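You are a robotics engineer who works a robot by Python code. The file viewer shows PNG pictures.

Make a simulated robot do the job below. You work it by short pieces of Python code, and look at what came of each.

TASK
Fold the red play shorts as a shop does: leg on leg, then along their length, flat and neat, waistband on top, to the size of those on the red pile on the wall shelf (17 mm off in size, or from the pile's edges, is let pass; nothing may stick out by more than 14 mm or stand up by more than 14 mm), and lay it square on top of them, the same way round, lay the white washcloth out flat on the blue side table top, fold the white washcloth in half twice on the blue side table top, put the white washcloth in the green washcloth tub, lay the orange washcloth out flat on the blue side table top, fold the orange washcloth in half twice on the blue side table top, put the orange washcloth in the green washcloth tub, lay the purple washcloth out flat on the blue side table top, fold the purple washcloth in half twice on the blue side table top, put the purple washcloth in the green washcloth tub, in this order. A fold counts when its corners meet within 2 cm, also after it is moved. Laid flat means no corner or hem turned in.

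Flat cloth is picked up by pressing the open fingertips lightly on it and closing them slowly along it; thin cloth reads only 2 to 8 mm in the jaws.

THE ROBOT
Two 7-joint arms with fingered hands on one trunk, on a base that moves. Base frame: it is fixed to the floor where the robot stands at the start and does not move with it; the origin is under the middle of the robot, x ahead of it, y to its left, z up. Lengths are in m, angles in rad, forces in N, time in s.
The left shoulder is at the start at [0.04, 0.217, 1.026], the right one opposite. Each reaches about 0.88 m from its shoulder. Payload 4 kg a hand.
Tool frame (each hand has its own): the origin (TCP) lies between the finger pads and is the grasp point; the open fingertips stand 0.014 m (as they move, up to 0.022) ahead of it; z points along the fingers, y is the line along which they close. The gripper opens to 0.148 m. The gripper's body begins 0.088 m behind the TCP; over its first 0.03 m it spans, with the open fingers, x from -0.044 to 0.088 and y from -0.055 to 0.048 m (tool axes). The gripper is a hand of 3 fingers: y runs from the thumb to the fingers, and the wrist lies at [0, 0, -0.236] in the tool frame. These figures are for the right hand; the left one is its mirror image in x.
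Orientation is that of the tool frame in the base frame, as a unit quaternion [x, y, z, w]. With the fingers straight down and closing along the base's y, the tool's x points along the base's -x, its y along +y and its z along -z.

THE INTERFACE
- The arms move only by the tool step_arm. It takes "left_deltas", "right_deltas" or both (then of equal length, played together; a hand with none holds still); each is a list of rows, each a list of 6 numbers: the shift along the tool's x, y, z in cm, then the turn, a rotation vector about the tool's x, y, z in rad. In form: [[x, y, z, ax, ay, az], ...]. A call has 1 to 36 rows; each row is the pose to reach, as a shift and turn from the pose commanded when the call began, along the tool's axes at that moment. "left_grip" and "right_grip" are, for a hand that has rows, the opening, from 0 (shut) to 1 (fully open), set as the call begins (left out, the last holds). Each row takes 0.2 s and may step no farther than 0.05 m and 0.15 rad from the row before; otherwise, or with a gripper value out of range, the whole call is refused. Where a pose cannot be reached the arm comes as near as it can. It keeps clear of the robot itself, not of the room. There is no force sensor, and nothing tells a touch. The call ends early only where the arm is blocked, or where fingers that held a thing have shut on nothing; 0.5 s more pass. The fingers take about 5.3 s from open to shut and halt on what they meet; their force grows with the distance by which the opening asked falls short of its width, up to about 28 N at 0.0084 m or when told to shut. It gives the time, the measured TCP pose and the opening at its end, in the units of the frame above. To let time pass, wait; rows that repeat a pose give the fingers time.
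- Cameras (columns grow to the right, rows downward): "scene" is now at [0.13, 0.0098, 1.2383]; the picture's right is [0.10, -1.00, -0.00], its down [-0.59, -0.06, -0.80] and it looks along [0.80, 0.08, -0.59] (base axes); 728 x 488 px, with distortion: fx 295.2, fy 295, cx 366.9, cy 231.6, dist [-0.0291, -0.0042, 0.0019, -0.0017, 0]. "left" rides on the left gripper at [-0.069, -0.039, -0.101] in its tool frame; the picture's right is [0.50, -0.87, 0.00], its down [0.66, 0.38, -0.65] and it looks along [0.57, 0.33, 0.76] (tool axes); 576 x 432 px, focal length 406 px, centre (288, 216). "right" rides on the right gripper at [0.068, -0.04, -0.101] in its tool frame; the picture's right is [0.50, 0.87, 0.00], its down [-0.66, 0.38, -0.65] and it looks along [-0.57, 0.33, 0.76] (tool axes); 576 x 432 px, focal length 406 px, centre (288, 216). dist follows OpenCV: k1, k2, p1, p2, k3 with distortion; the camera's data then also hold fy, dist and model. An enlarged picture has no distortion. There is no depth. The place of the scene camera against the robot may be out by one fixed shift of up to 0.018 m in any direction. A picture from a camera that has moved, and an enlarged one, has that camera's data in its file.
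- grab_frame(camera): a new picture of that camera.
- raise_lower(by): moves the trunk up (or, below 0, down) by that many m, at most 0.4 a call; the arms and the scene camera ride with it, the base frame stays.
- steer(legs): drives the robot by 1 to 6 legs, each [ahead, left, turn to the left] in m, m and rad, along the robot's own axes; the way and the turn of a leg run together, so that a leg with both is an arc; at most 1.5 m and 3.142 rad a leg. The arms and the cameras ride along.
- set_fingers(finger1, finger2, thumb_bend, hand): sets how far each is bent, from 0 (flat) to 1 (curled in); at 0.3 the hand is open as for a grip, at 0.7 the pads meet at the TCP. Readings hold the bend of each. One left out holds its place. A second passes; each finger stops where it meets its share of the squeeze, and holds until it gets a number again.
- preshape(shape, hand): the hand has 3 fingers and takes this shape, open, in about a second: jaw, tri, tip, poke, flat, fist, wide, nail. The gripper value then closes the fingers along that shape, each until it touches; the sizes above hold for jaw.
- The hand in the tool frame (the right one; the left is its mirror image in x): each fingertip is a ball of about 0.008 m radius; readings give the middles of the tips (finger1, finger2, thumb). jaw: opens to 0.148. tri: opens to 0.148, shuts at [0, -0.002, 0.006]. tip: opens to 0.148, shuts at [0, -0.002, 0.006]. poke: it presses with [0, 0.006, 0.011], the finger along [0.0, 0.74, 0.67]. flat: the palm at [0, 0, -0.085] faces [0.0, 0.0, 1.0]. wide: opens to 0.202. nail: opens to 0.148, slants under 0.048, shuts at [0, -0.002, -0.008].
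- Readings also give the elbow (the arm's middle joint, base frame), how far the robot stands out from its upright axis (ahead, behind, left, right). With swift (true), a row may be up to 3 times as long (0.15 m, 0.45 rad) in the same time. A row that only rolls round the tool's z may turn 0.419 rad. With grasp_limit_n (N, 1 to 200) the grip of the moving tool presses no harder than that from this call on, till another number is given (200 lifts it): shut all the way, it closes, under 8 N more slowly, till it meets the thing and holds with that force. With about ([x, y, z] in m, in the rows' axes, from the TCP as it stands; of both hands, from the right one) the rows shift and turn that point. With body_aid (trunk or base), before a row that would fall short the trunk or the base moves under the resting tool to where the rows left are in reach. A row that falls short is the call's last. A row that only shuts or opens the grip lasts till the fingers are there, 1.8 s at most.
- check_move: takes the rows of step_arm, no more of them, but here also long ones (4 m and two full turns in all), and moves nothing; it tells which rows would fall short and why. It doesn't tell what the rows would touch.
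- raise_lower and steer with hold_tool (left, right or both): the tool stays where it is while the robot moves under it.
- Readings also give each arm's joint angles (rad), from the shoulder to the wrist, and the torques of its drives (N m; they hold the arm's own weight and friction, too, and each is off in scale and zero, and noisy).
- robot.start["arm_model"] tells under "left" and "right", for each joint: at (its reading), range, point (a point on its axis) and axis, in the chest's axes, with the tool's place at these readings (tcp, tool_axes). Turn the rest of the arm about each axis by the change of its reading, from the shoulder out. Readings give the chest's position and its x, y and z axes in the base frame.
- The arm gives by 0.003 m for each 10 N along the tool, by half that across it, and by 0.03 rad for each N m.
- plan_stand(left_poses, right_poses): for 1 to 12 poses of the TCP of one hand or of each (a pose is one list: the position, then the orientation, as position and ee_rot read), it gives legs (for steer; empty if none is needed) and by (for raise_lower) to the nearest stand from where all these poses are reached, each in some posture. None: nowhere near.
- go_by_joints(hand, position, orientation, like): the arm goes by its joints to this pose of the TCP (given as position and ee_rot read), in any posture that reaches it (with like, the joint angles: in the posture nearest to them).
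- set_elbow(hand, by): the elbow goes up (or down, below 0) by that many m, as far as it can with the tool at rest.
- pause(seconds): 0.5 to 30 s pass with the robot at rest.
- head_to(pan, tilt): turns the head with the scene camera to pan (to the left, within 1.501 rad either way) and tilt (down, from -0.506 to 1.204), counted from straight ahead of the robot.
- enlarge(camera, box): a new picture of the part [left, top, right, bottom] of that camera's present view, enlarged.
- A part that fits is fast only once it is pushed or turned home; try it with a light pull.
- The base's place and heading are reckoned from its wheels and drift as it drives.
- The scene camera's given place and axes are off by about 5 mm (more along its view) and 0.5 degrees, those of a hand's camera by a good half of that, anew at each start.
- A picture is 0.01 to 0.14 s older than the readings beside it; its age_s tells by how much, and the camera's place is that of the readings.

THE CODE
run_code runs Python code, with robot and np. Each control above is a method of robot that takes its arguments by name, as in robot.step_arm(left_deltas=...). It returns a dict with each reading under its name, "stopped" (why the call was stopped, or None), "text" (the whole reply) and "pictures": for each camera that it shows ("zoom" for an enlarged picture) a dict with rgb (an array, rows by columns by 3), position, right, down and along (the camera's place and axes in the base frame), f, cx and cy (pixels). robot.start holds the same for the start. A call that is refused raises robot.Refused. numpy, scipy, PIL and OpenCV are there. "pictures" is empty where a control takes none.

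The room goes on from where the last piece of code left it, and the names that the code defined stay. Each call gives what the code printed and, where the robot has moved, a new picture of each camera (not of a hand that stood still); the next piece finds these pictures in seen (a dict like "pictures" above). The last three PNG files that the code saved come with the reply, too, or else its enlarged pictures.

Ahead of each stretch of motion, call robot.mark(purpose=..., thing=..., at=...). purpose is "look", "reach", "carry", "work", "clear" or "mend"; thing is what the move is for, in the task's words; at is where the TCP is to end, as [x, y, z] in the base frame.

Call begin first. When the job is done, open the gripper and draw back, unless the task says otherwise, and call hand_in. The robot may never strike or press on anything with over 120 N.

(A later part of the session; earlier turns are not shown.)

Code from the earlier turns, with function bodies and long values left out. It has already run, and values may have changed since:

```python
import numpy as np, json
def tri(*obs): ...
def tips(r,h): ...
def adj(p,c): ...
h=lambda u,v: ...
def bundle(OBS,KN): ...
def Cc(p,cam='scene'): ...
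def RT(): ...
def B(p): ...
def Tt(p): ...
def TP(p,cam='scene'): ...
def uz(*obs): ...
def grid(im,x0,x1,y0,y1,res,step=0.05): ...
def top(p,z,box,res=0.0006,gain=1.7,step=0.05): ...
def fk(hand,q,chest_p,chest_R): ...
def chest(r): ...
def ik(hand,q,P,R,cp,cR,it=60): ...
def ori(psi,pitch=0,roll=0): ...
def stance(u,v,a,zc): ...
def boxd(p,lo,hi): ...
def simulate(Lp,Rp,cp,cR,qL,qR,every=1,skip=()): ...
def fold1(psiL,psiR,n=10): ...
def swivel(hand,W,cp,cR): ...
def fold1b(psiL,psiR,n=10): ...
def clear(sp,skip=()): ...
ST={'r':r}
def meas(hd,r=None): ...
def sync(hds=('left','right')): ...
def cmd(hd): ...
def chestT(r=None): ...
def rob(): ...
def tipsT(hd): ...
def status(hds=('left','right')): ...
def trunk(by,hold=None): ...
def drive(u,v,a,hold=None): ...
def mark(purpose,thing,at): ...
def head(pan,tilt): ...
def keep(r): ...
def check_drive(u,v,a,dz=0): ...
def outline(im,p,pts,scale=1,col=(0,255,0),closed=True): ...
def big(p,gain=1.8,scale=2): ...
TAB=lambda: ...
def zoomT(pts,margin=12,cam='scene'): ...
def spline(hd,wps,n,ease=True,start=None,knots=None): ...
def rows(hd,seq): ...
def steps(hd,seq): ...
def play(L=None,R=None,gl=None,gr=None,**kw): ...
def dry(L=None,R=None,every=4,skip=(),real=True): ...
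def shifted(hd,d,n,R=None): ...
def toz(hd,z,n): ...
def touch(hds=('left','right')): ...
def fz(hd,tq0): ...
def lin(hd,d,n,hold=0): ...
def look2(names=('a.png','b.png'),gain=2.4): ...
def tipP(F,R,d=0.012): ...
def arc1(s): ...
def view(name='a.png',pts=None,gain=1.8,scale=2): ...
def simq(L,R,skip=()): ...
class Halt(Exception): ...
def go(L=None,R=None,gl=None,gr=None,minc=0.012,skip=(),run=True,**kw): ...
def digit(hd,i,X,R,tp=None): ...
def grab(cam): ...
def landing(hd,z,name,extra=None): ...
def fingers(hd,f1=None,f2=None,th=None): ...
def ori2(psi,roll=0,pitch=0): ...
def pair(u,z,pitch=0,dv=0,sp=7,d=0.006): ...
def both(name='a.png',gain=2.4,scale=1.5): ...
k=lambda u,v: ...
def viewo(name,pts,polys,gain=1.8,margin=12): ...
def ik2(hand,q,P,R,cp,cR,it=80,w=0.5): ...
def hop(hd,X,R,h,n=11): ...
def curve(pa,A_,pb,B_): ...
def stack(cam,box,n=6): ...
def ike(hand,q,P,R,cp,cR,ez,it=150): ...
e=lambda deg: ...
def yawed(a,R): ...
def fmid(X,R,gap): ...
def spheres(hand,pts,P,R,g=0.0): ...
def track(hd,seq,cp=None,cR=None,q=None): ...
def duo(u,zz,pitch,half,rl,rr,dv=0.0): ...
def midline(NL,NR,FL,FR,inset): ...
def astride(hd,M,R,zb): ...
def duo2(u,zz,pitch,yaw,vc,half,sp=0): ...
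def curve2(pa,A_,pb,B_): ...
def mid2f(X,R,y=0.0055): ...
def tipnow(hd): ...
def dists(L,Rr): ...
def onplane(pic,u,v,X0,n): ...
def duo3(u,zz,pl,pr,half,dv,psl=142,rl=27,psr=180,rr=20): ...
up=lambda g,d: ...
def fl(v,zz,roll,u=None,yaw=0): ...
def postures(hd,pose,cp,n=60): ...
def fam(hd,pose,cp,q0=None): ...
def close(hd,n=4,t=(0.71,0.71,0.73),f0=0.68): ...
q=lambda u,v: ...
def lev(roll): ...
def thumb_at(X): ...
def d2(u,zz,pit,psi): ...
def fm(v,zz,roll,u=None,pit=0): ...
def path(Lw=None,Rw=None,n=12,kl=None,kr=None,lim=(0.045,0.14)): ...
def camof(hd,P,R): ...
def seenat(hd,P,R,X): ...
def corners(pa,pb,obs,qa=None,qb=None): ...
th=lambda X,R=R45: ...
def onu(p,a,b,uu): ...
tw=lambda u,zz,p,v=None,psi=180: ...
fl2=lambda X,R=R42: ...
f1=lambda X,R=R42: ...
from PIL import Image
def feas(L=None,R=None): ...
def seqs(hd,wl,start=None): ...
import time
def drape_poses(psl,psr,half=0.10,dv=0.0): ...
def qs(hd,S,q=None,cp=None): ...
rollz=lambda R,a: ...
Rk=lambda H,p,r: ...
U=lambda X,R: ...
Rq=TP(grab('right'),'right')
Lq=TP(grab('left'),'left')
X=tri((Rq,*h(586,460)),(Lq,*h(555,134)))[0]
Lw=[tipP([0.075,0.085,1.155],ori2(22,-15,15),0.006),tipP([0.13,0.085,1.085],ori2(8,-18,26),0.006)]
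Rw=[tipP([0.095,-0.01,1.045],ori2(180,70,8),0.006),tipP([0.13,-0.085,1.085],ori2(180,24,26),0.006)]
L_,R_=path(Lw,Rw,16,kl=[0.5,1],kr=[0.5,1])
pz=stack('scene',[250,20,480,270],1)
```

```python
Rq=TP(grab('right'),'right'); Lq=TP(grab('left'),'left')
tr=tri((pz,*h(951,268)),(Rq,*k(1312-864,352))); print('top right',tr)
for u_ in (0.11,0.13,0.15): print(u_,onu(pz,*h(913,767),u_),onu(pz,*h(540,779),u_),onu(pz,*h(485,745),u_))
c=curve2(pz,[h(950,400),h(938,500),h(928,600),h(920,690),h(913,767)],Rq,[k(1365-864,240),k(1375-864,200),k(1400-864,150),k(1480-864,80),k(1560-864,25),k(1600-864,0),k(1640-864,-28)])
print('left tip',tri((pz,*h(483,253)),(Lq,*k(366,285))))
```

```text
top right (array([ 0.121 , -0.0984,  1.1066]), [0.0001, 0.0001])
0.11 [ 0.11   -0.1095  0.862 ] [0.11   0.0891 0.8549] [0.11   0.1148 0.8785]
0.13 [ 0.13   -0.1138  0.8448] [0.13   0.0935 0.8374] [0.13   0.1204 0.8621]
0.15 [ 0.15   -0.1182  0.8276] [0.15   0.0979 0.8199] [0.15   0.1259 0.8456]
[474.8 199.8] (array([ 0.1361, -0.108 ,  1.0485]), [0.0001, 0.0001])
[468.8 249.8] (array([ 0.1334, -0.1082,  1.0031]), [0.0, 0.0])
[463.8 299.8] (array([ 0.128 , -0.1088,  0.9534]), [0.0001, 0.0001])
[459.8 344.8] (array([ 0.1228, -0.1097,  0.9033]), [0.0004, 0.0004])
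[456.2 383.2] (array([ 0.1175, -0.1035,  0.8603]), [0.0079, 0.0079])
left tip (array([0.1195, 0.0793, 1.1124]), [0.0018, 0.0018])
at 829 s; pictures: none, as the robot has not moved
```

```python
L_,R_=path([tipP([0.15,0.099,1.07],ori2(28,-42,32),0.006)],[tipP([0.15,-0.099,1.07],ori2(180,22,32),0.006)],7)
print(dists(L_,R_)); go(L_,R_)
status()
for i in range(2): p0=grab('scene'); time.sleep(2)
pz=stack('scene',[250,20,480,270],1); Image.fromarray(big(pz,1.7,2)).save('a.png')
both('b.png',2.2)
```

```text
[0.172 0.176 0.181 0.187 0.192 0.196 0.198]
plan: rows 7 room (0.065, 'shelf', 18, 'right', 6) arms (0.115, 18, 15, 0) ik 0.0002
left tcp [0.1489 0.102  1.0735] err mm [ 1.2 -1.1 -0.3] rot 0.005 gap 0.0029 bend [0.68, 0.68, 0.69] 
   q [1.859, 0.733, -1.419, 1.539, -1.531, 1.216, -2.363] elb [-0.14   0.438  1.125] (0.079, 'shelf', 15)
right tcp [ 0.1484 -0.0999  1.0741] err mm [ 1.4  1.4 -0.6] rot 0.003 gap 0.004 bend [0.69, 0.69, 0.7] 
   q [2.192, 0.586, -1.824, 1.574, -1.613, 1.225, 0.545] elb [-0.155 -0.395  1.218] (0.064, 'shelf', 18)
arms 0.168 t 831.0 chest z 1.0369 robot [-0.4572  0.001  -0.007 ] stopped None
at 834 s; pictures: scene, right, left, a.png, b.png
```

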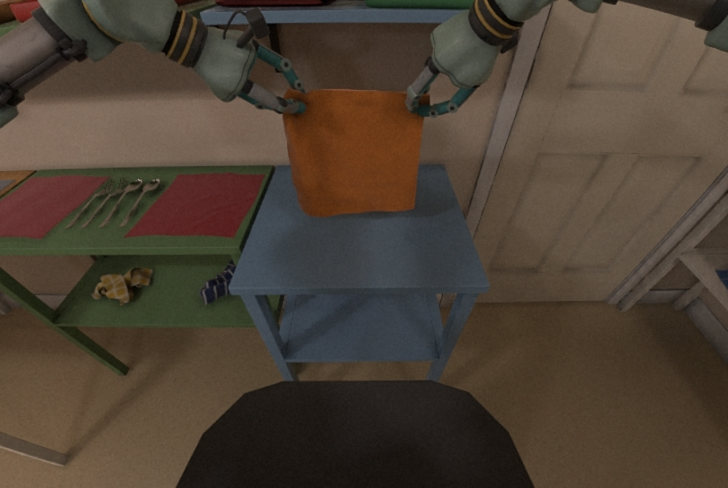

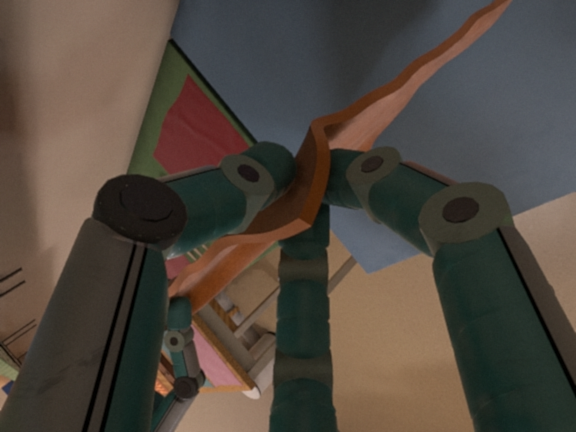

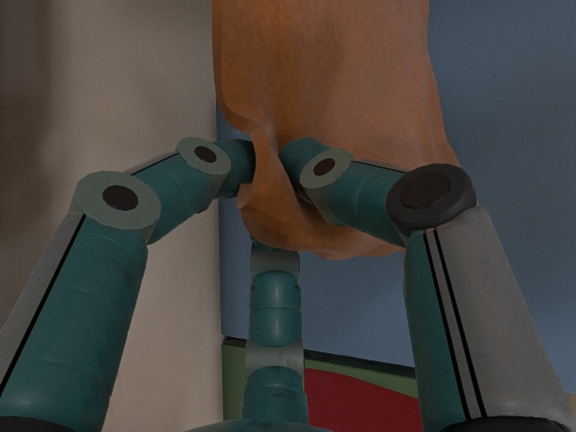

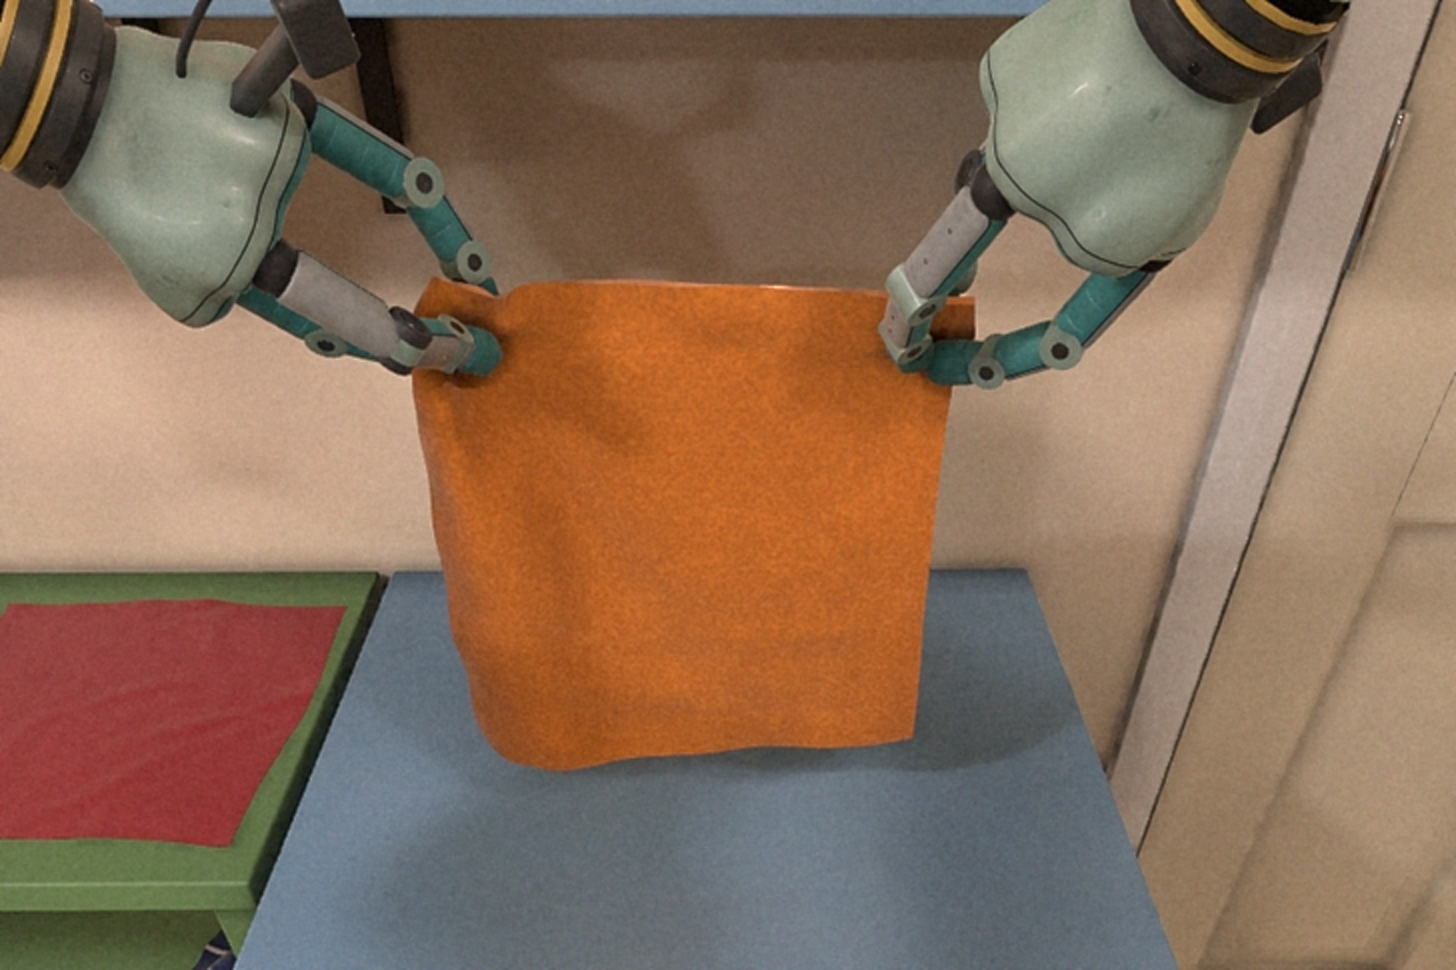

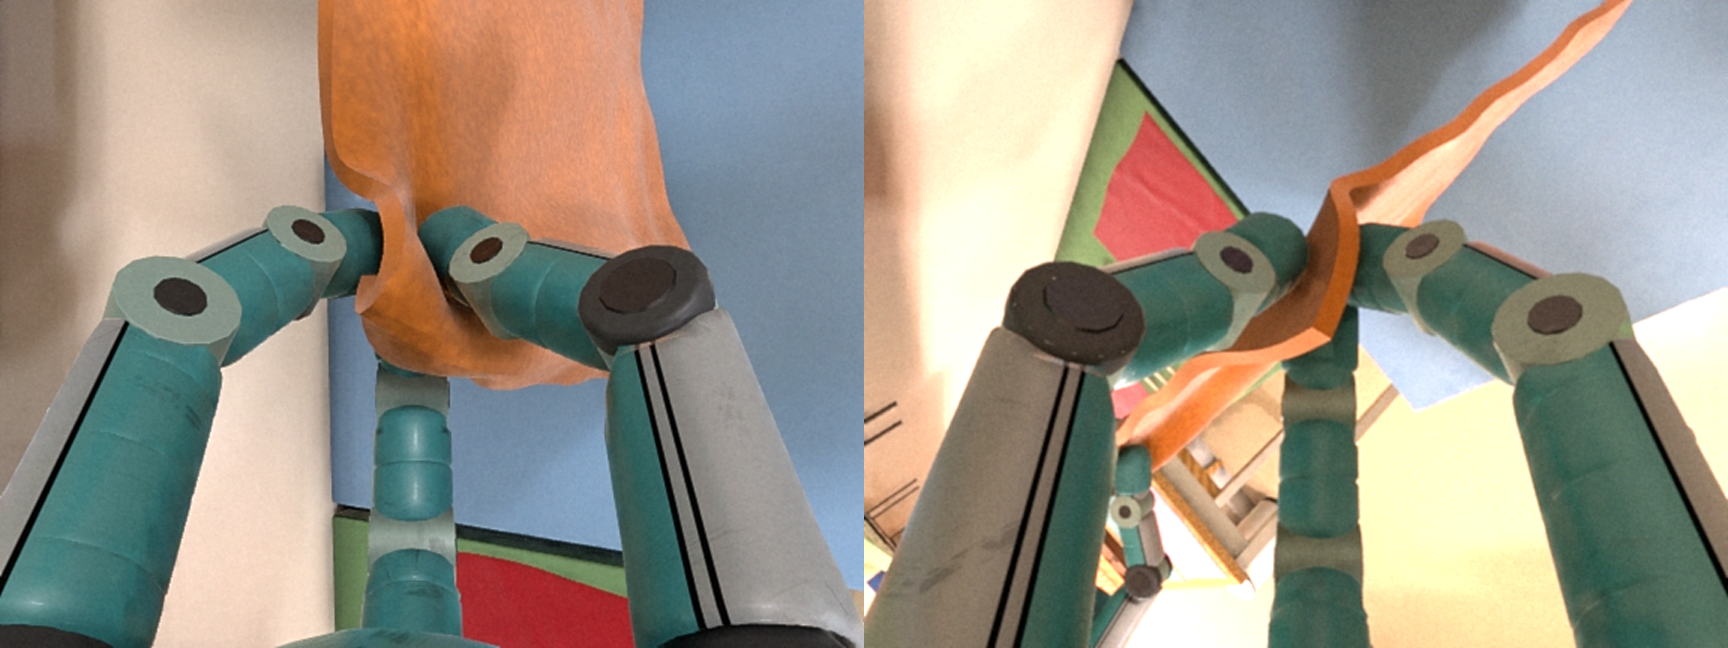

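```python
def duoO(u,zz,p,half=0.099,psl=28,rl=-40,psr=180,rr=20,dv=0.0,pl=None):
    return tipP([u,dv+half,zz],ori2(psl,rl,p if pl is None else pl),0.006),tipP([u,dv-half,zz],ori2(psr,rr,p),0.006)
W=[duoO(0.24,1.045,58),duoO(0.335,1.035,70)]
L_,R_=path([w[0] for w in W],[w[1] for w in W],12,kl=[0.55,1],kr=[0.55,1])
print(dists(L_,R_)); go(L_,R_)
status()
for i in range(2): p0=grab('scene'); time.sleep(2)
pz=stack('scene',[270,50,450,220],1); Image.fromarray(big(pz,1.7,2)).save('a.png')
both('b.png',2.2)
```

```text
[0.198 0.198 0.198 0.198 0.198 0.198 0.198 0.198 0.198 0.198 0.198 0.198]
plan: rows 12 room (0.031, 'shelf', 18, 'right', 7) arms (0.169, 17, 17, 2) ik 0.0001
left tcp [0.3323 0.1019 1.0358] err mm [ 1.6 -1.  -0.8] rot 0.006 gap 0.0029 bend [0.68, 0.67, 0.69] 
   q [1.539, 0.524, -1.262, 1.107, -1.564, 0.623, -2.908] elb [-0.086  0.374  1.037] (0.045, 'shelf', 12)
right tcp [ 0.3303 -0.0995  1.0364] err mm [ 0.6  1.6 -0.5] rot 0.007 gap 0.0037 bend [0.69, 0.68, 0.7] 
   q [1.854, 0.49, -1.826, 1.346, -2.433, 0.585, 1.04] elb [-0.094 -0.364  1.125] (0.043, 'shelf', 18)
arms 0.166 t 836.8 chest z 1.0377 robot [-0.4572  0.001  -0.007 ] stopped None
at 841 s; pictures: scene, right, left, a.png, b.png
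```

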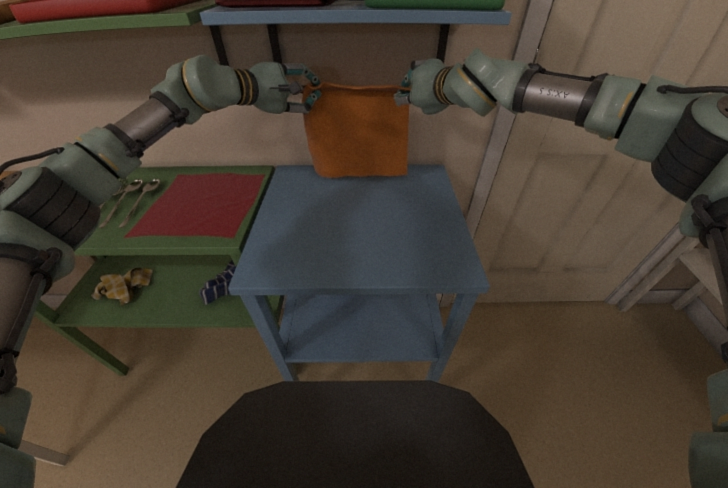

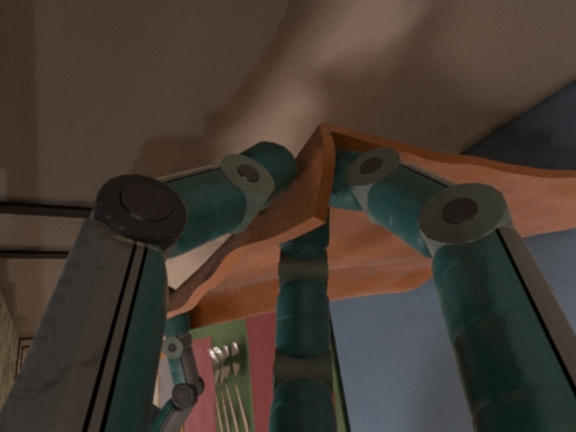

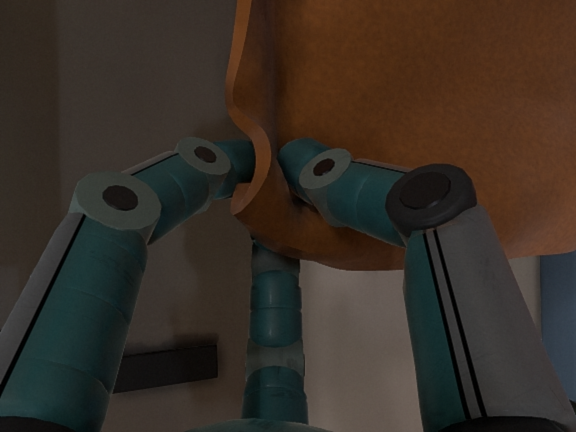

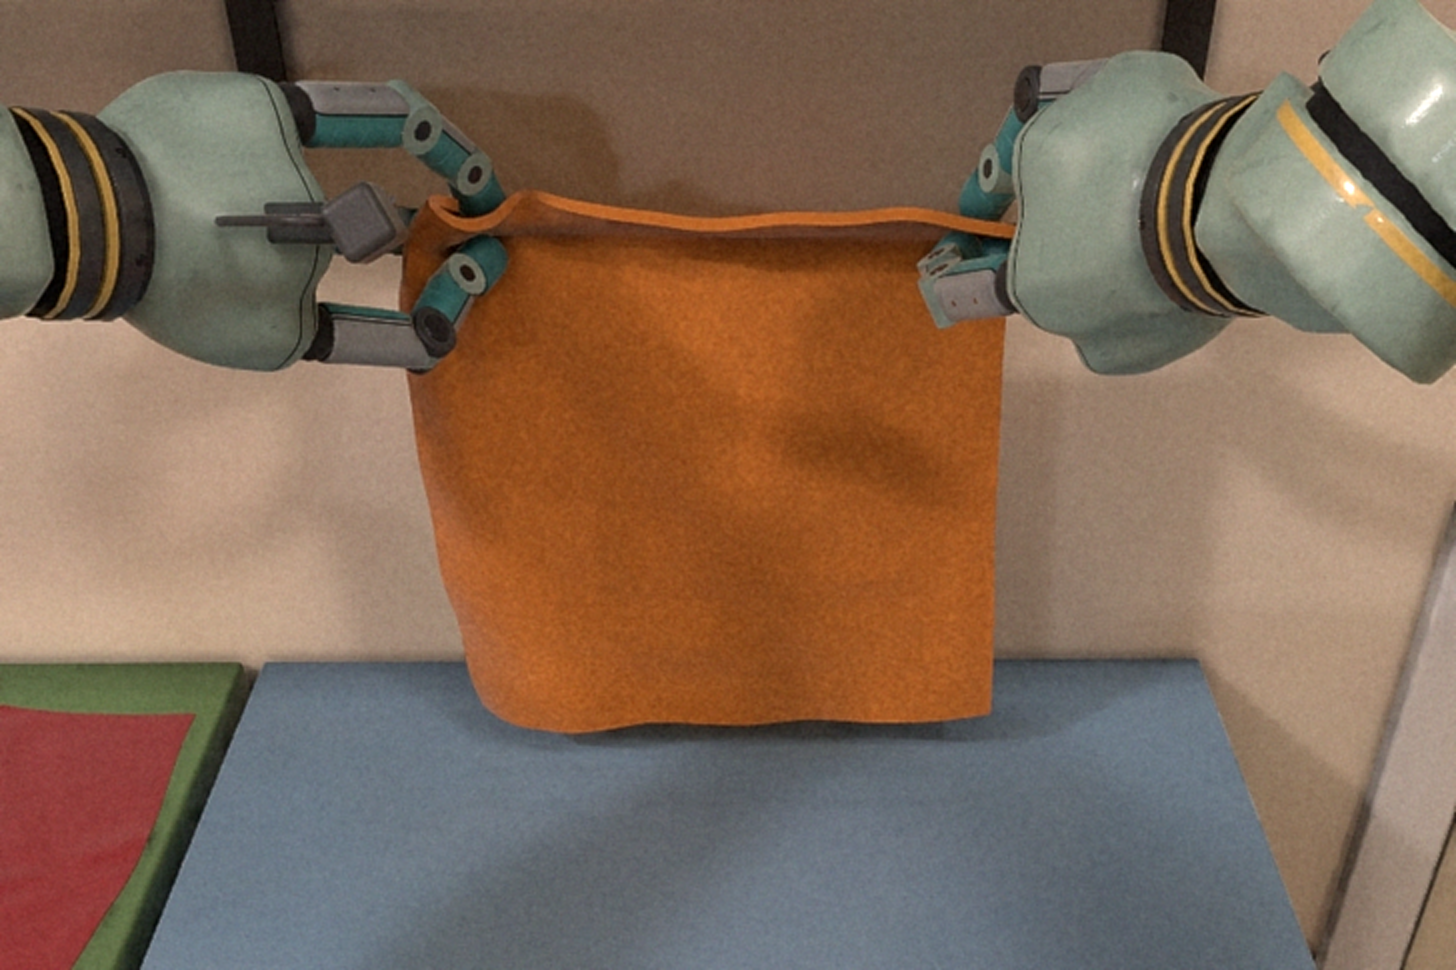

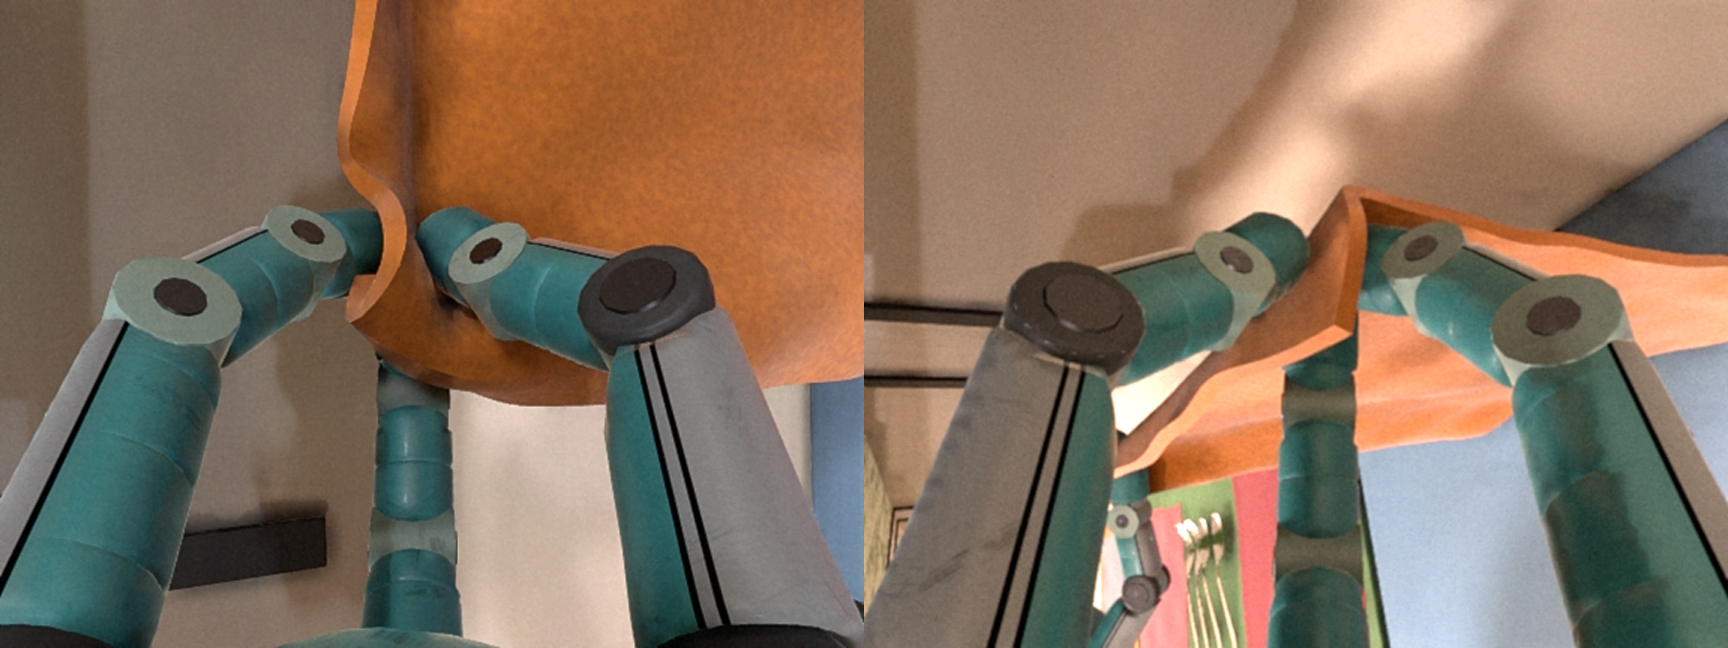

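```python
print([np.round(onu(pz,*h(*p_),0.335),3) for p_ in ((475,690),(570,735),(750,724),(992,713))])
W=[duoO(0.318,1.012,66,dv=-0.008,rl=-37),duoO(0.285,0.992,61,dv=-0.022,rl=-35),duoO(0.245,0.972,55,dv=-0.026,rl=-33,psl=25)]
L_,R_=path([w[0] for w in W],[w[1] for w in W],9,kl=[0.3,0.65,1],kr=[0.3,0.65,1])
go(L_,R_)
status(['left'])
pz=stack('scene',[270,70,450,240],1); Image.fromarray(big(pz,1.7,2)).save('a.png')
both('b.png',2.2)
```

```text
[array([0.335, 0.121, 0.832]), array([0.335, 0.078, 0.807]), array([ 0.335, -0.008,  0.812]), array([ 0.335, -0.123,  0.818])]
plan: rows 9 room (0.045, 'shelf', 18, 'right', 0) arms (0.159, 18, 15, 8) ik 0.0001
left tcp [0.2423 0.0746 0.9743] err mm [ 1.4 -1.6 -0.6] rot 0.010 gap 0.0029 bend [0.68, 0.67, 0.69] 
   q [1.63, 0.648, -1.494, 1.592, -2.122, 0.768, -2.079] elb [-0.109  0.412  1.059] (0.105, 'shelf', 15)
t 843.1 chest z 1.0374 robot [-0.4572  0.001  -0.007 ] stopped None
at 844 s; pictures: scene, right, left, a.png, b.png
```

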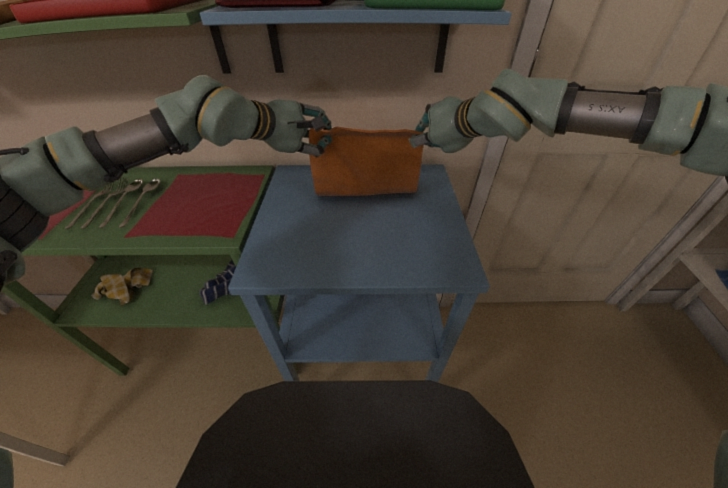

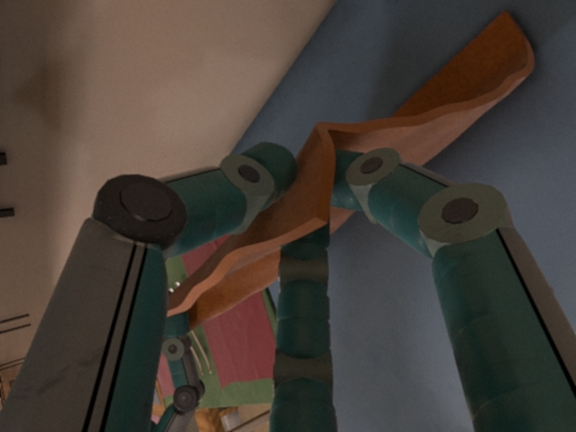

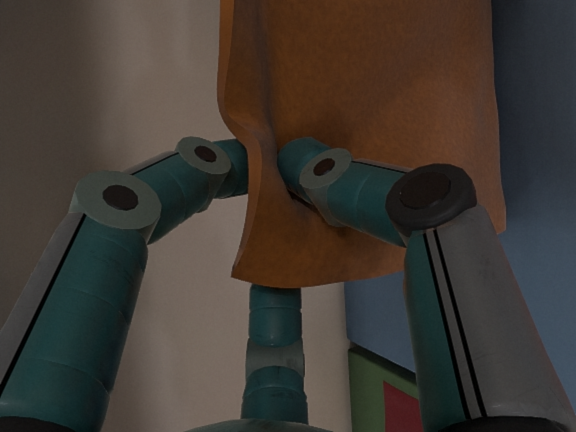

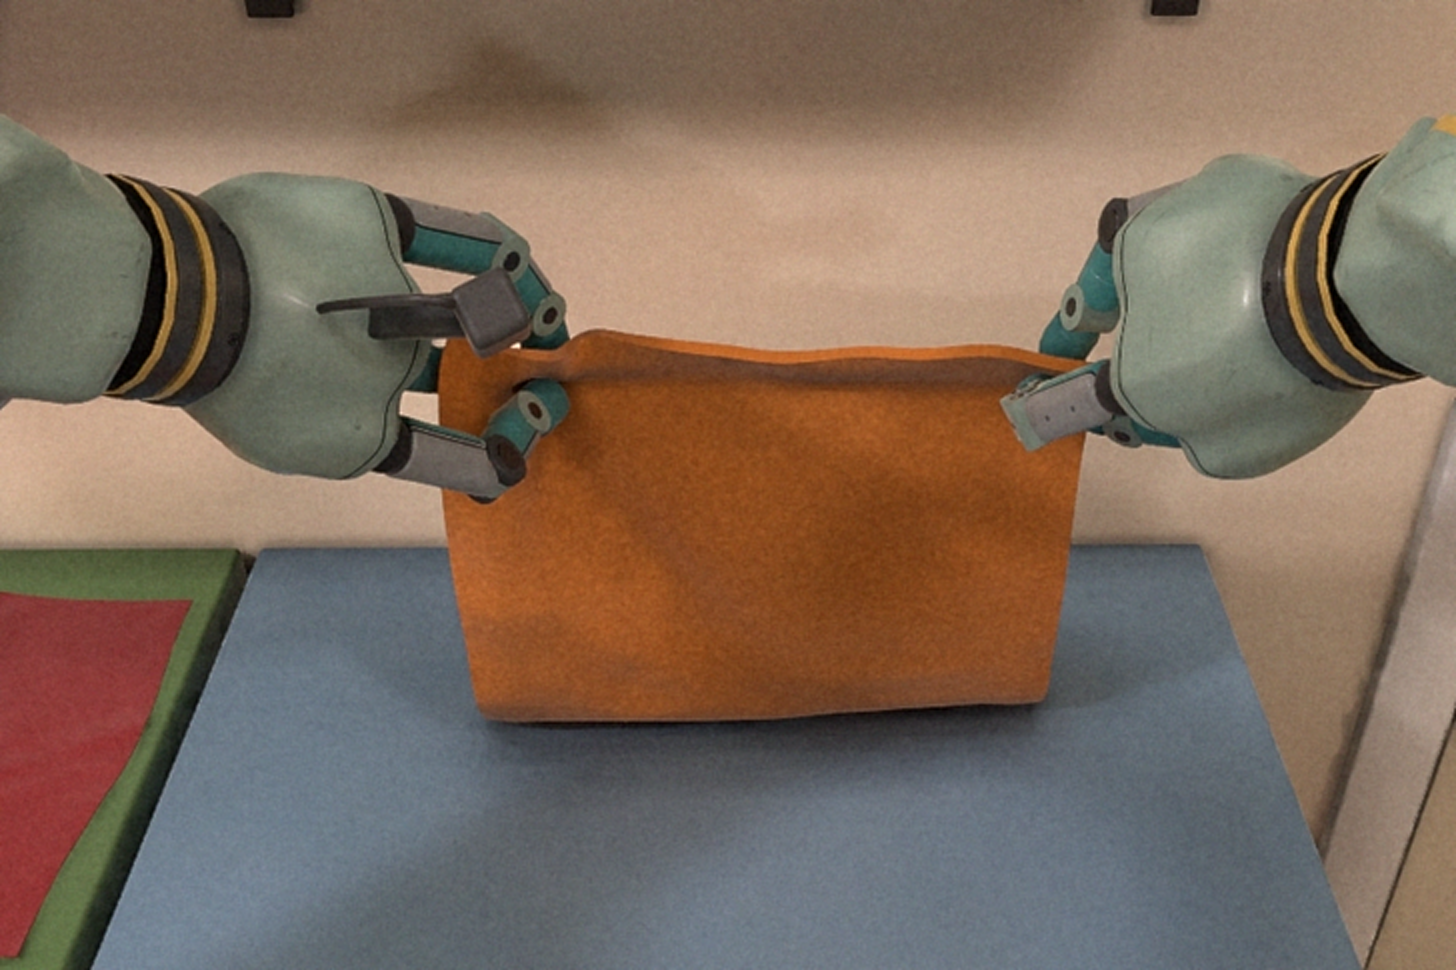

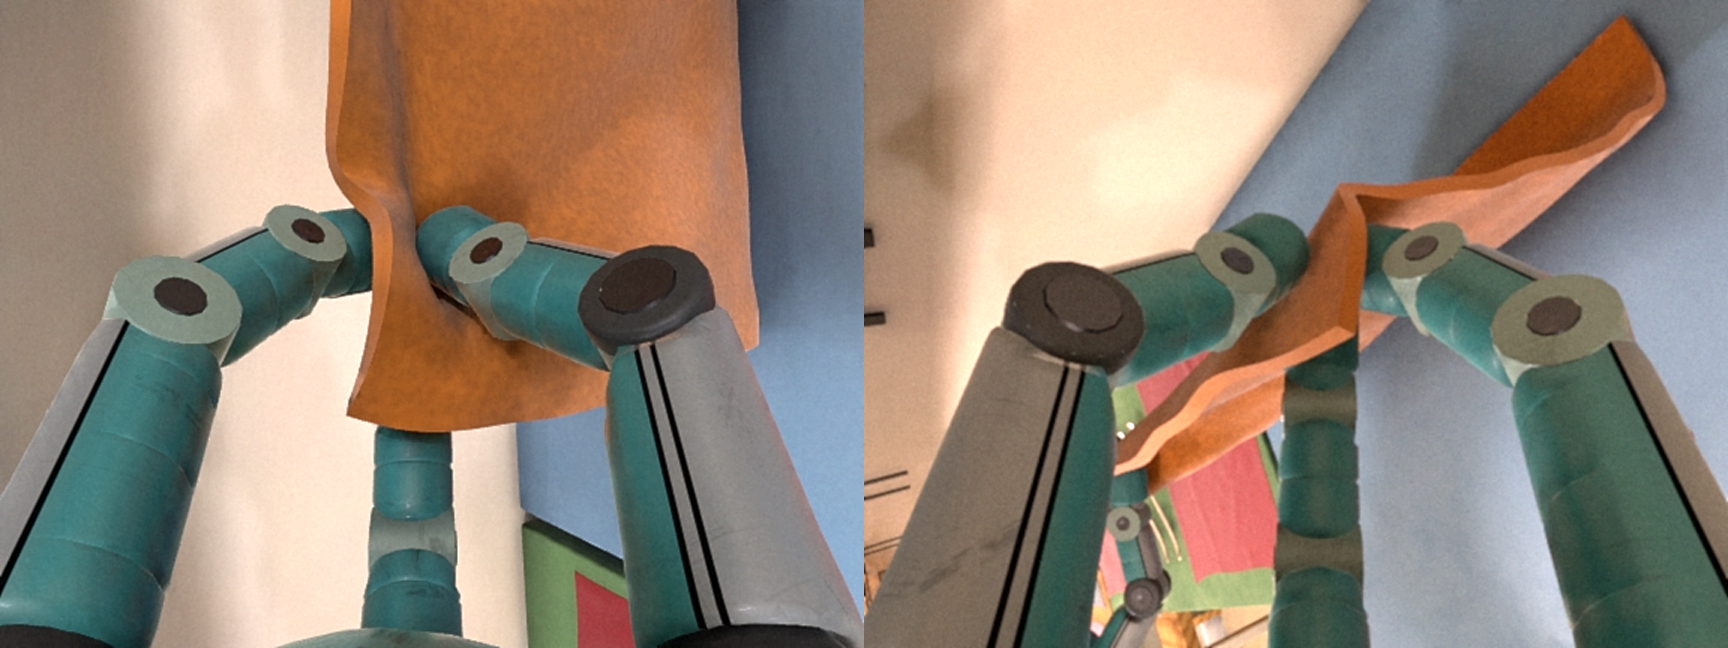

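```python
mark('work','orange washcloth',[0.082,-0.12,0.80])
W=[duoO(0.183,0.921,44,dv=-0.024,rl=-26,psl=18,rr=16),duoO(0.124,0.855,32,dv=-0.022,rl=-18,psl=10,rr=12),duoO(0.082,0.801,22,dv=-0.02,rl=-12,psl=4,rr=10)]
L_,R_=path([w[0] for w in W],[w[1] for w in W],11,kl=[0.32,0.68,1],kr=[0.32,0.68,1])
go(L_,R_,skip=('top',))
touch()
pv=view('a.png')
both('b.png',2.2)
```

```text
plan: rows 11 room (0.1, 'shelf', 18, 'right', 0) arms (0.1, 18, 15, 10) ik 0.0002
  left zc 0.8064 err [ 0.5 -0.6 -0.4] rot [-0.001 -0.    -0.004] tips z [0.8044 0.8008 0.797 ] gap 0.0026 tq [16.87, 0.19, 6.25, -1.7, -0.15]
  right zc 0.8065 err [ 0.2  0.3 -0.8] rot [ 0.002 -0.001  0.   ] tips z [0.7957 0.7978 0.8031] gap 0.0037 tq [19.3, 0.42, 7.56, -2.88, -0.24]
at 846 s; pictures: scene, right, left, a.png, b.png
```

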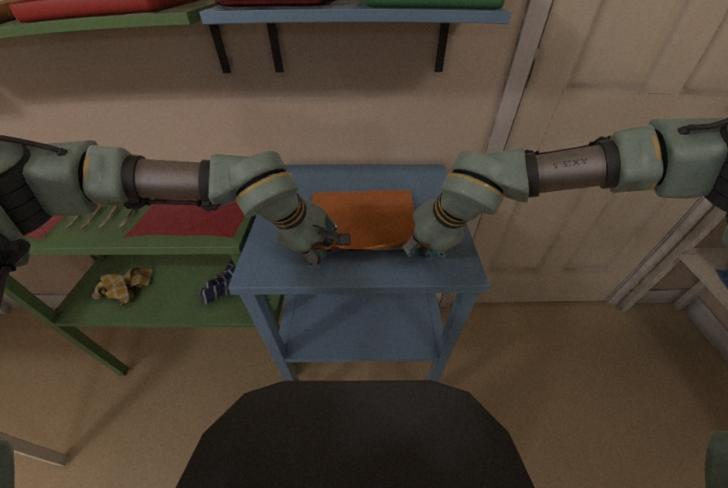

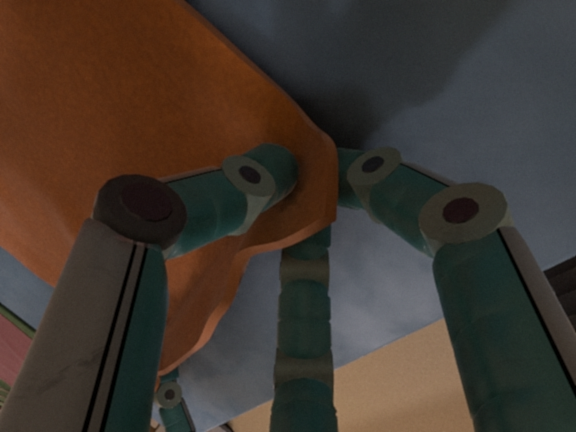

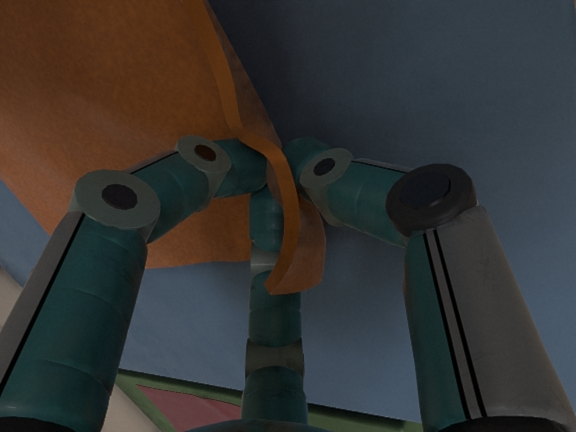

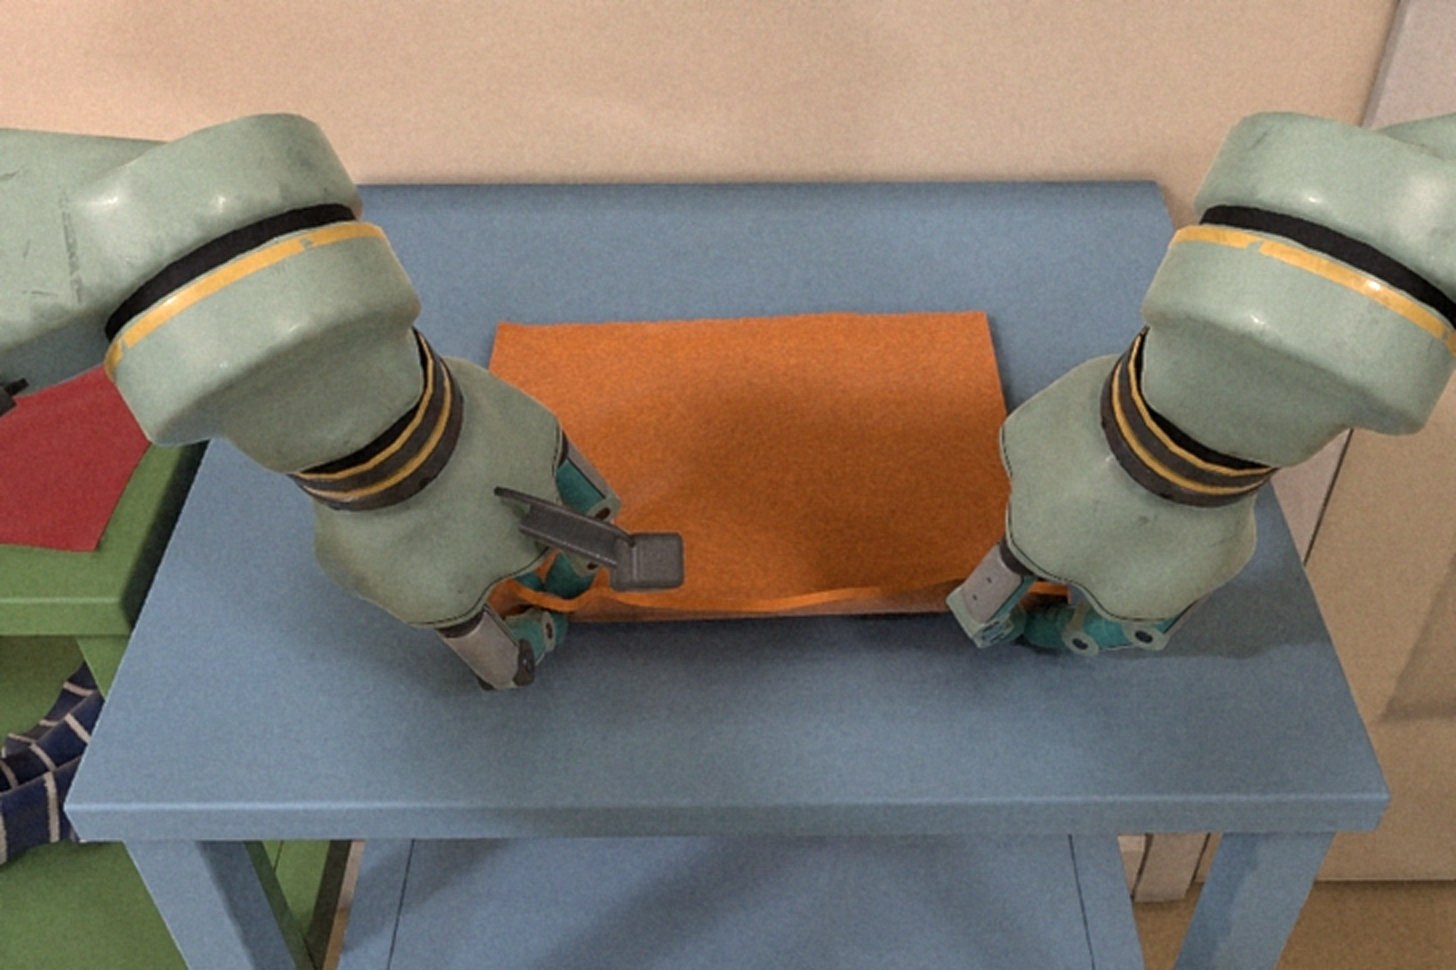

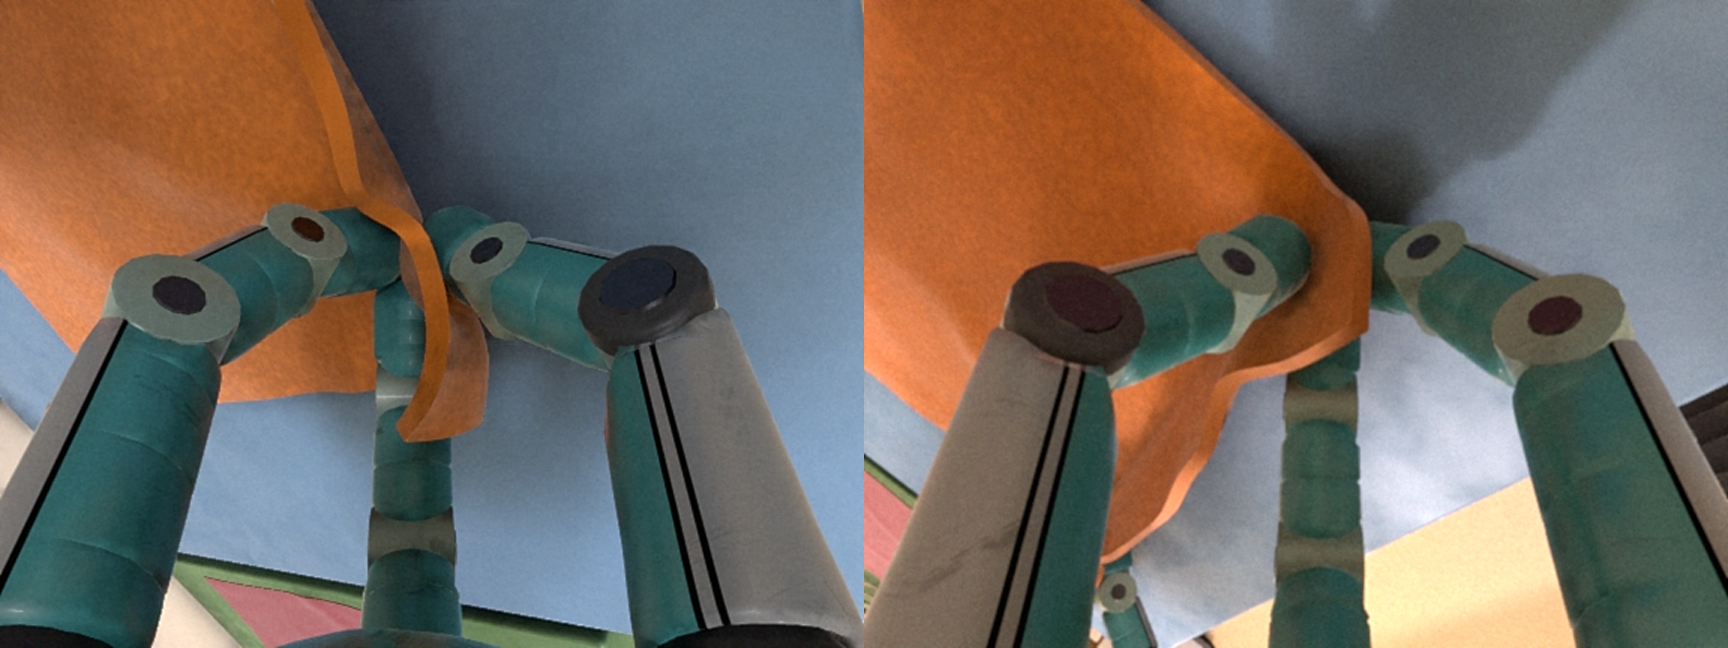

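```python
mark('clear','orange washcloth',[0.10,-0.15,0.875])
W=[duoO(0.068,0.802,17,half=0.101,dv=-0.02,rl=-10,psl=3,rr=9),duoO(0.054,0.803,13,half=0.104,dv=-0.02,rl=-8,psl=2,rr=8),duoO(0.050,0.828,11,half=0.111,dv=-0.02,rl=-8,psl=4,rr=8)]
L_,R_=path([w[0] for w in W],[w[1] for w in W],9,kl=[0.35,0.65,1],kr=[0.35,0.65,1])
go(L_,R_,gl=0.04,gr=0.04,skip=('top',))
touch()
both('b.png',2.2)
pv=view('a.png')
```

```text
plan: rows 9 room (0.106, 'legR', 15, 'right', 0) arms (0.099, 18, 15, 1) ik 0.0002
  left zc 0.8338 err [ 0.8 -1.  -0.3] rot [ 0.001 -0.003 -0.004] tips z [0.834  0.8276 0.8226] gap 0.0414 tq [17.18, -1.46, 7.03, -1.49, -0.06]
  right zc 0.8338 err [ 1.5 -0.  -0.2] rot [-0.001 -0.002  0.   ] tips z [0.8219 0.8288 0.8328] gap 0.0405 tq [20.51, -1.02, 8.5, -2.2, -0.04]
at 849 s; pictures: scene, right, left, b.png, a.png
```

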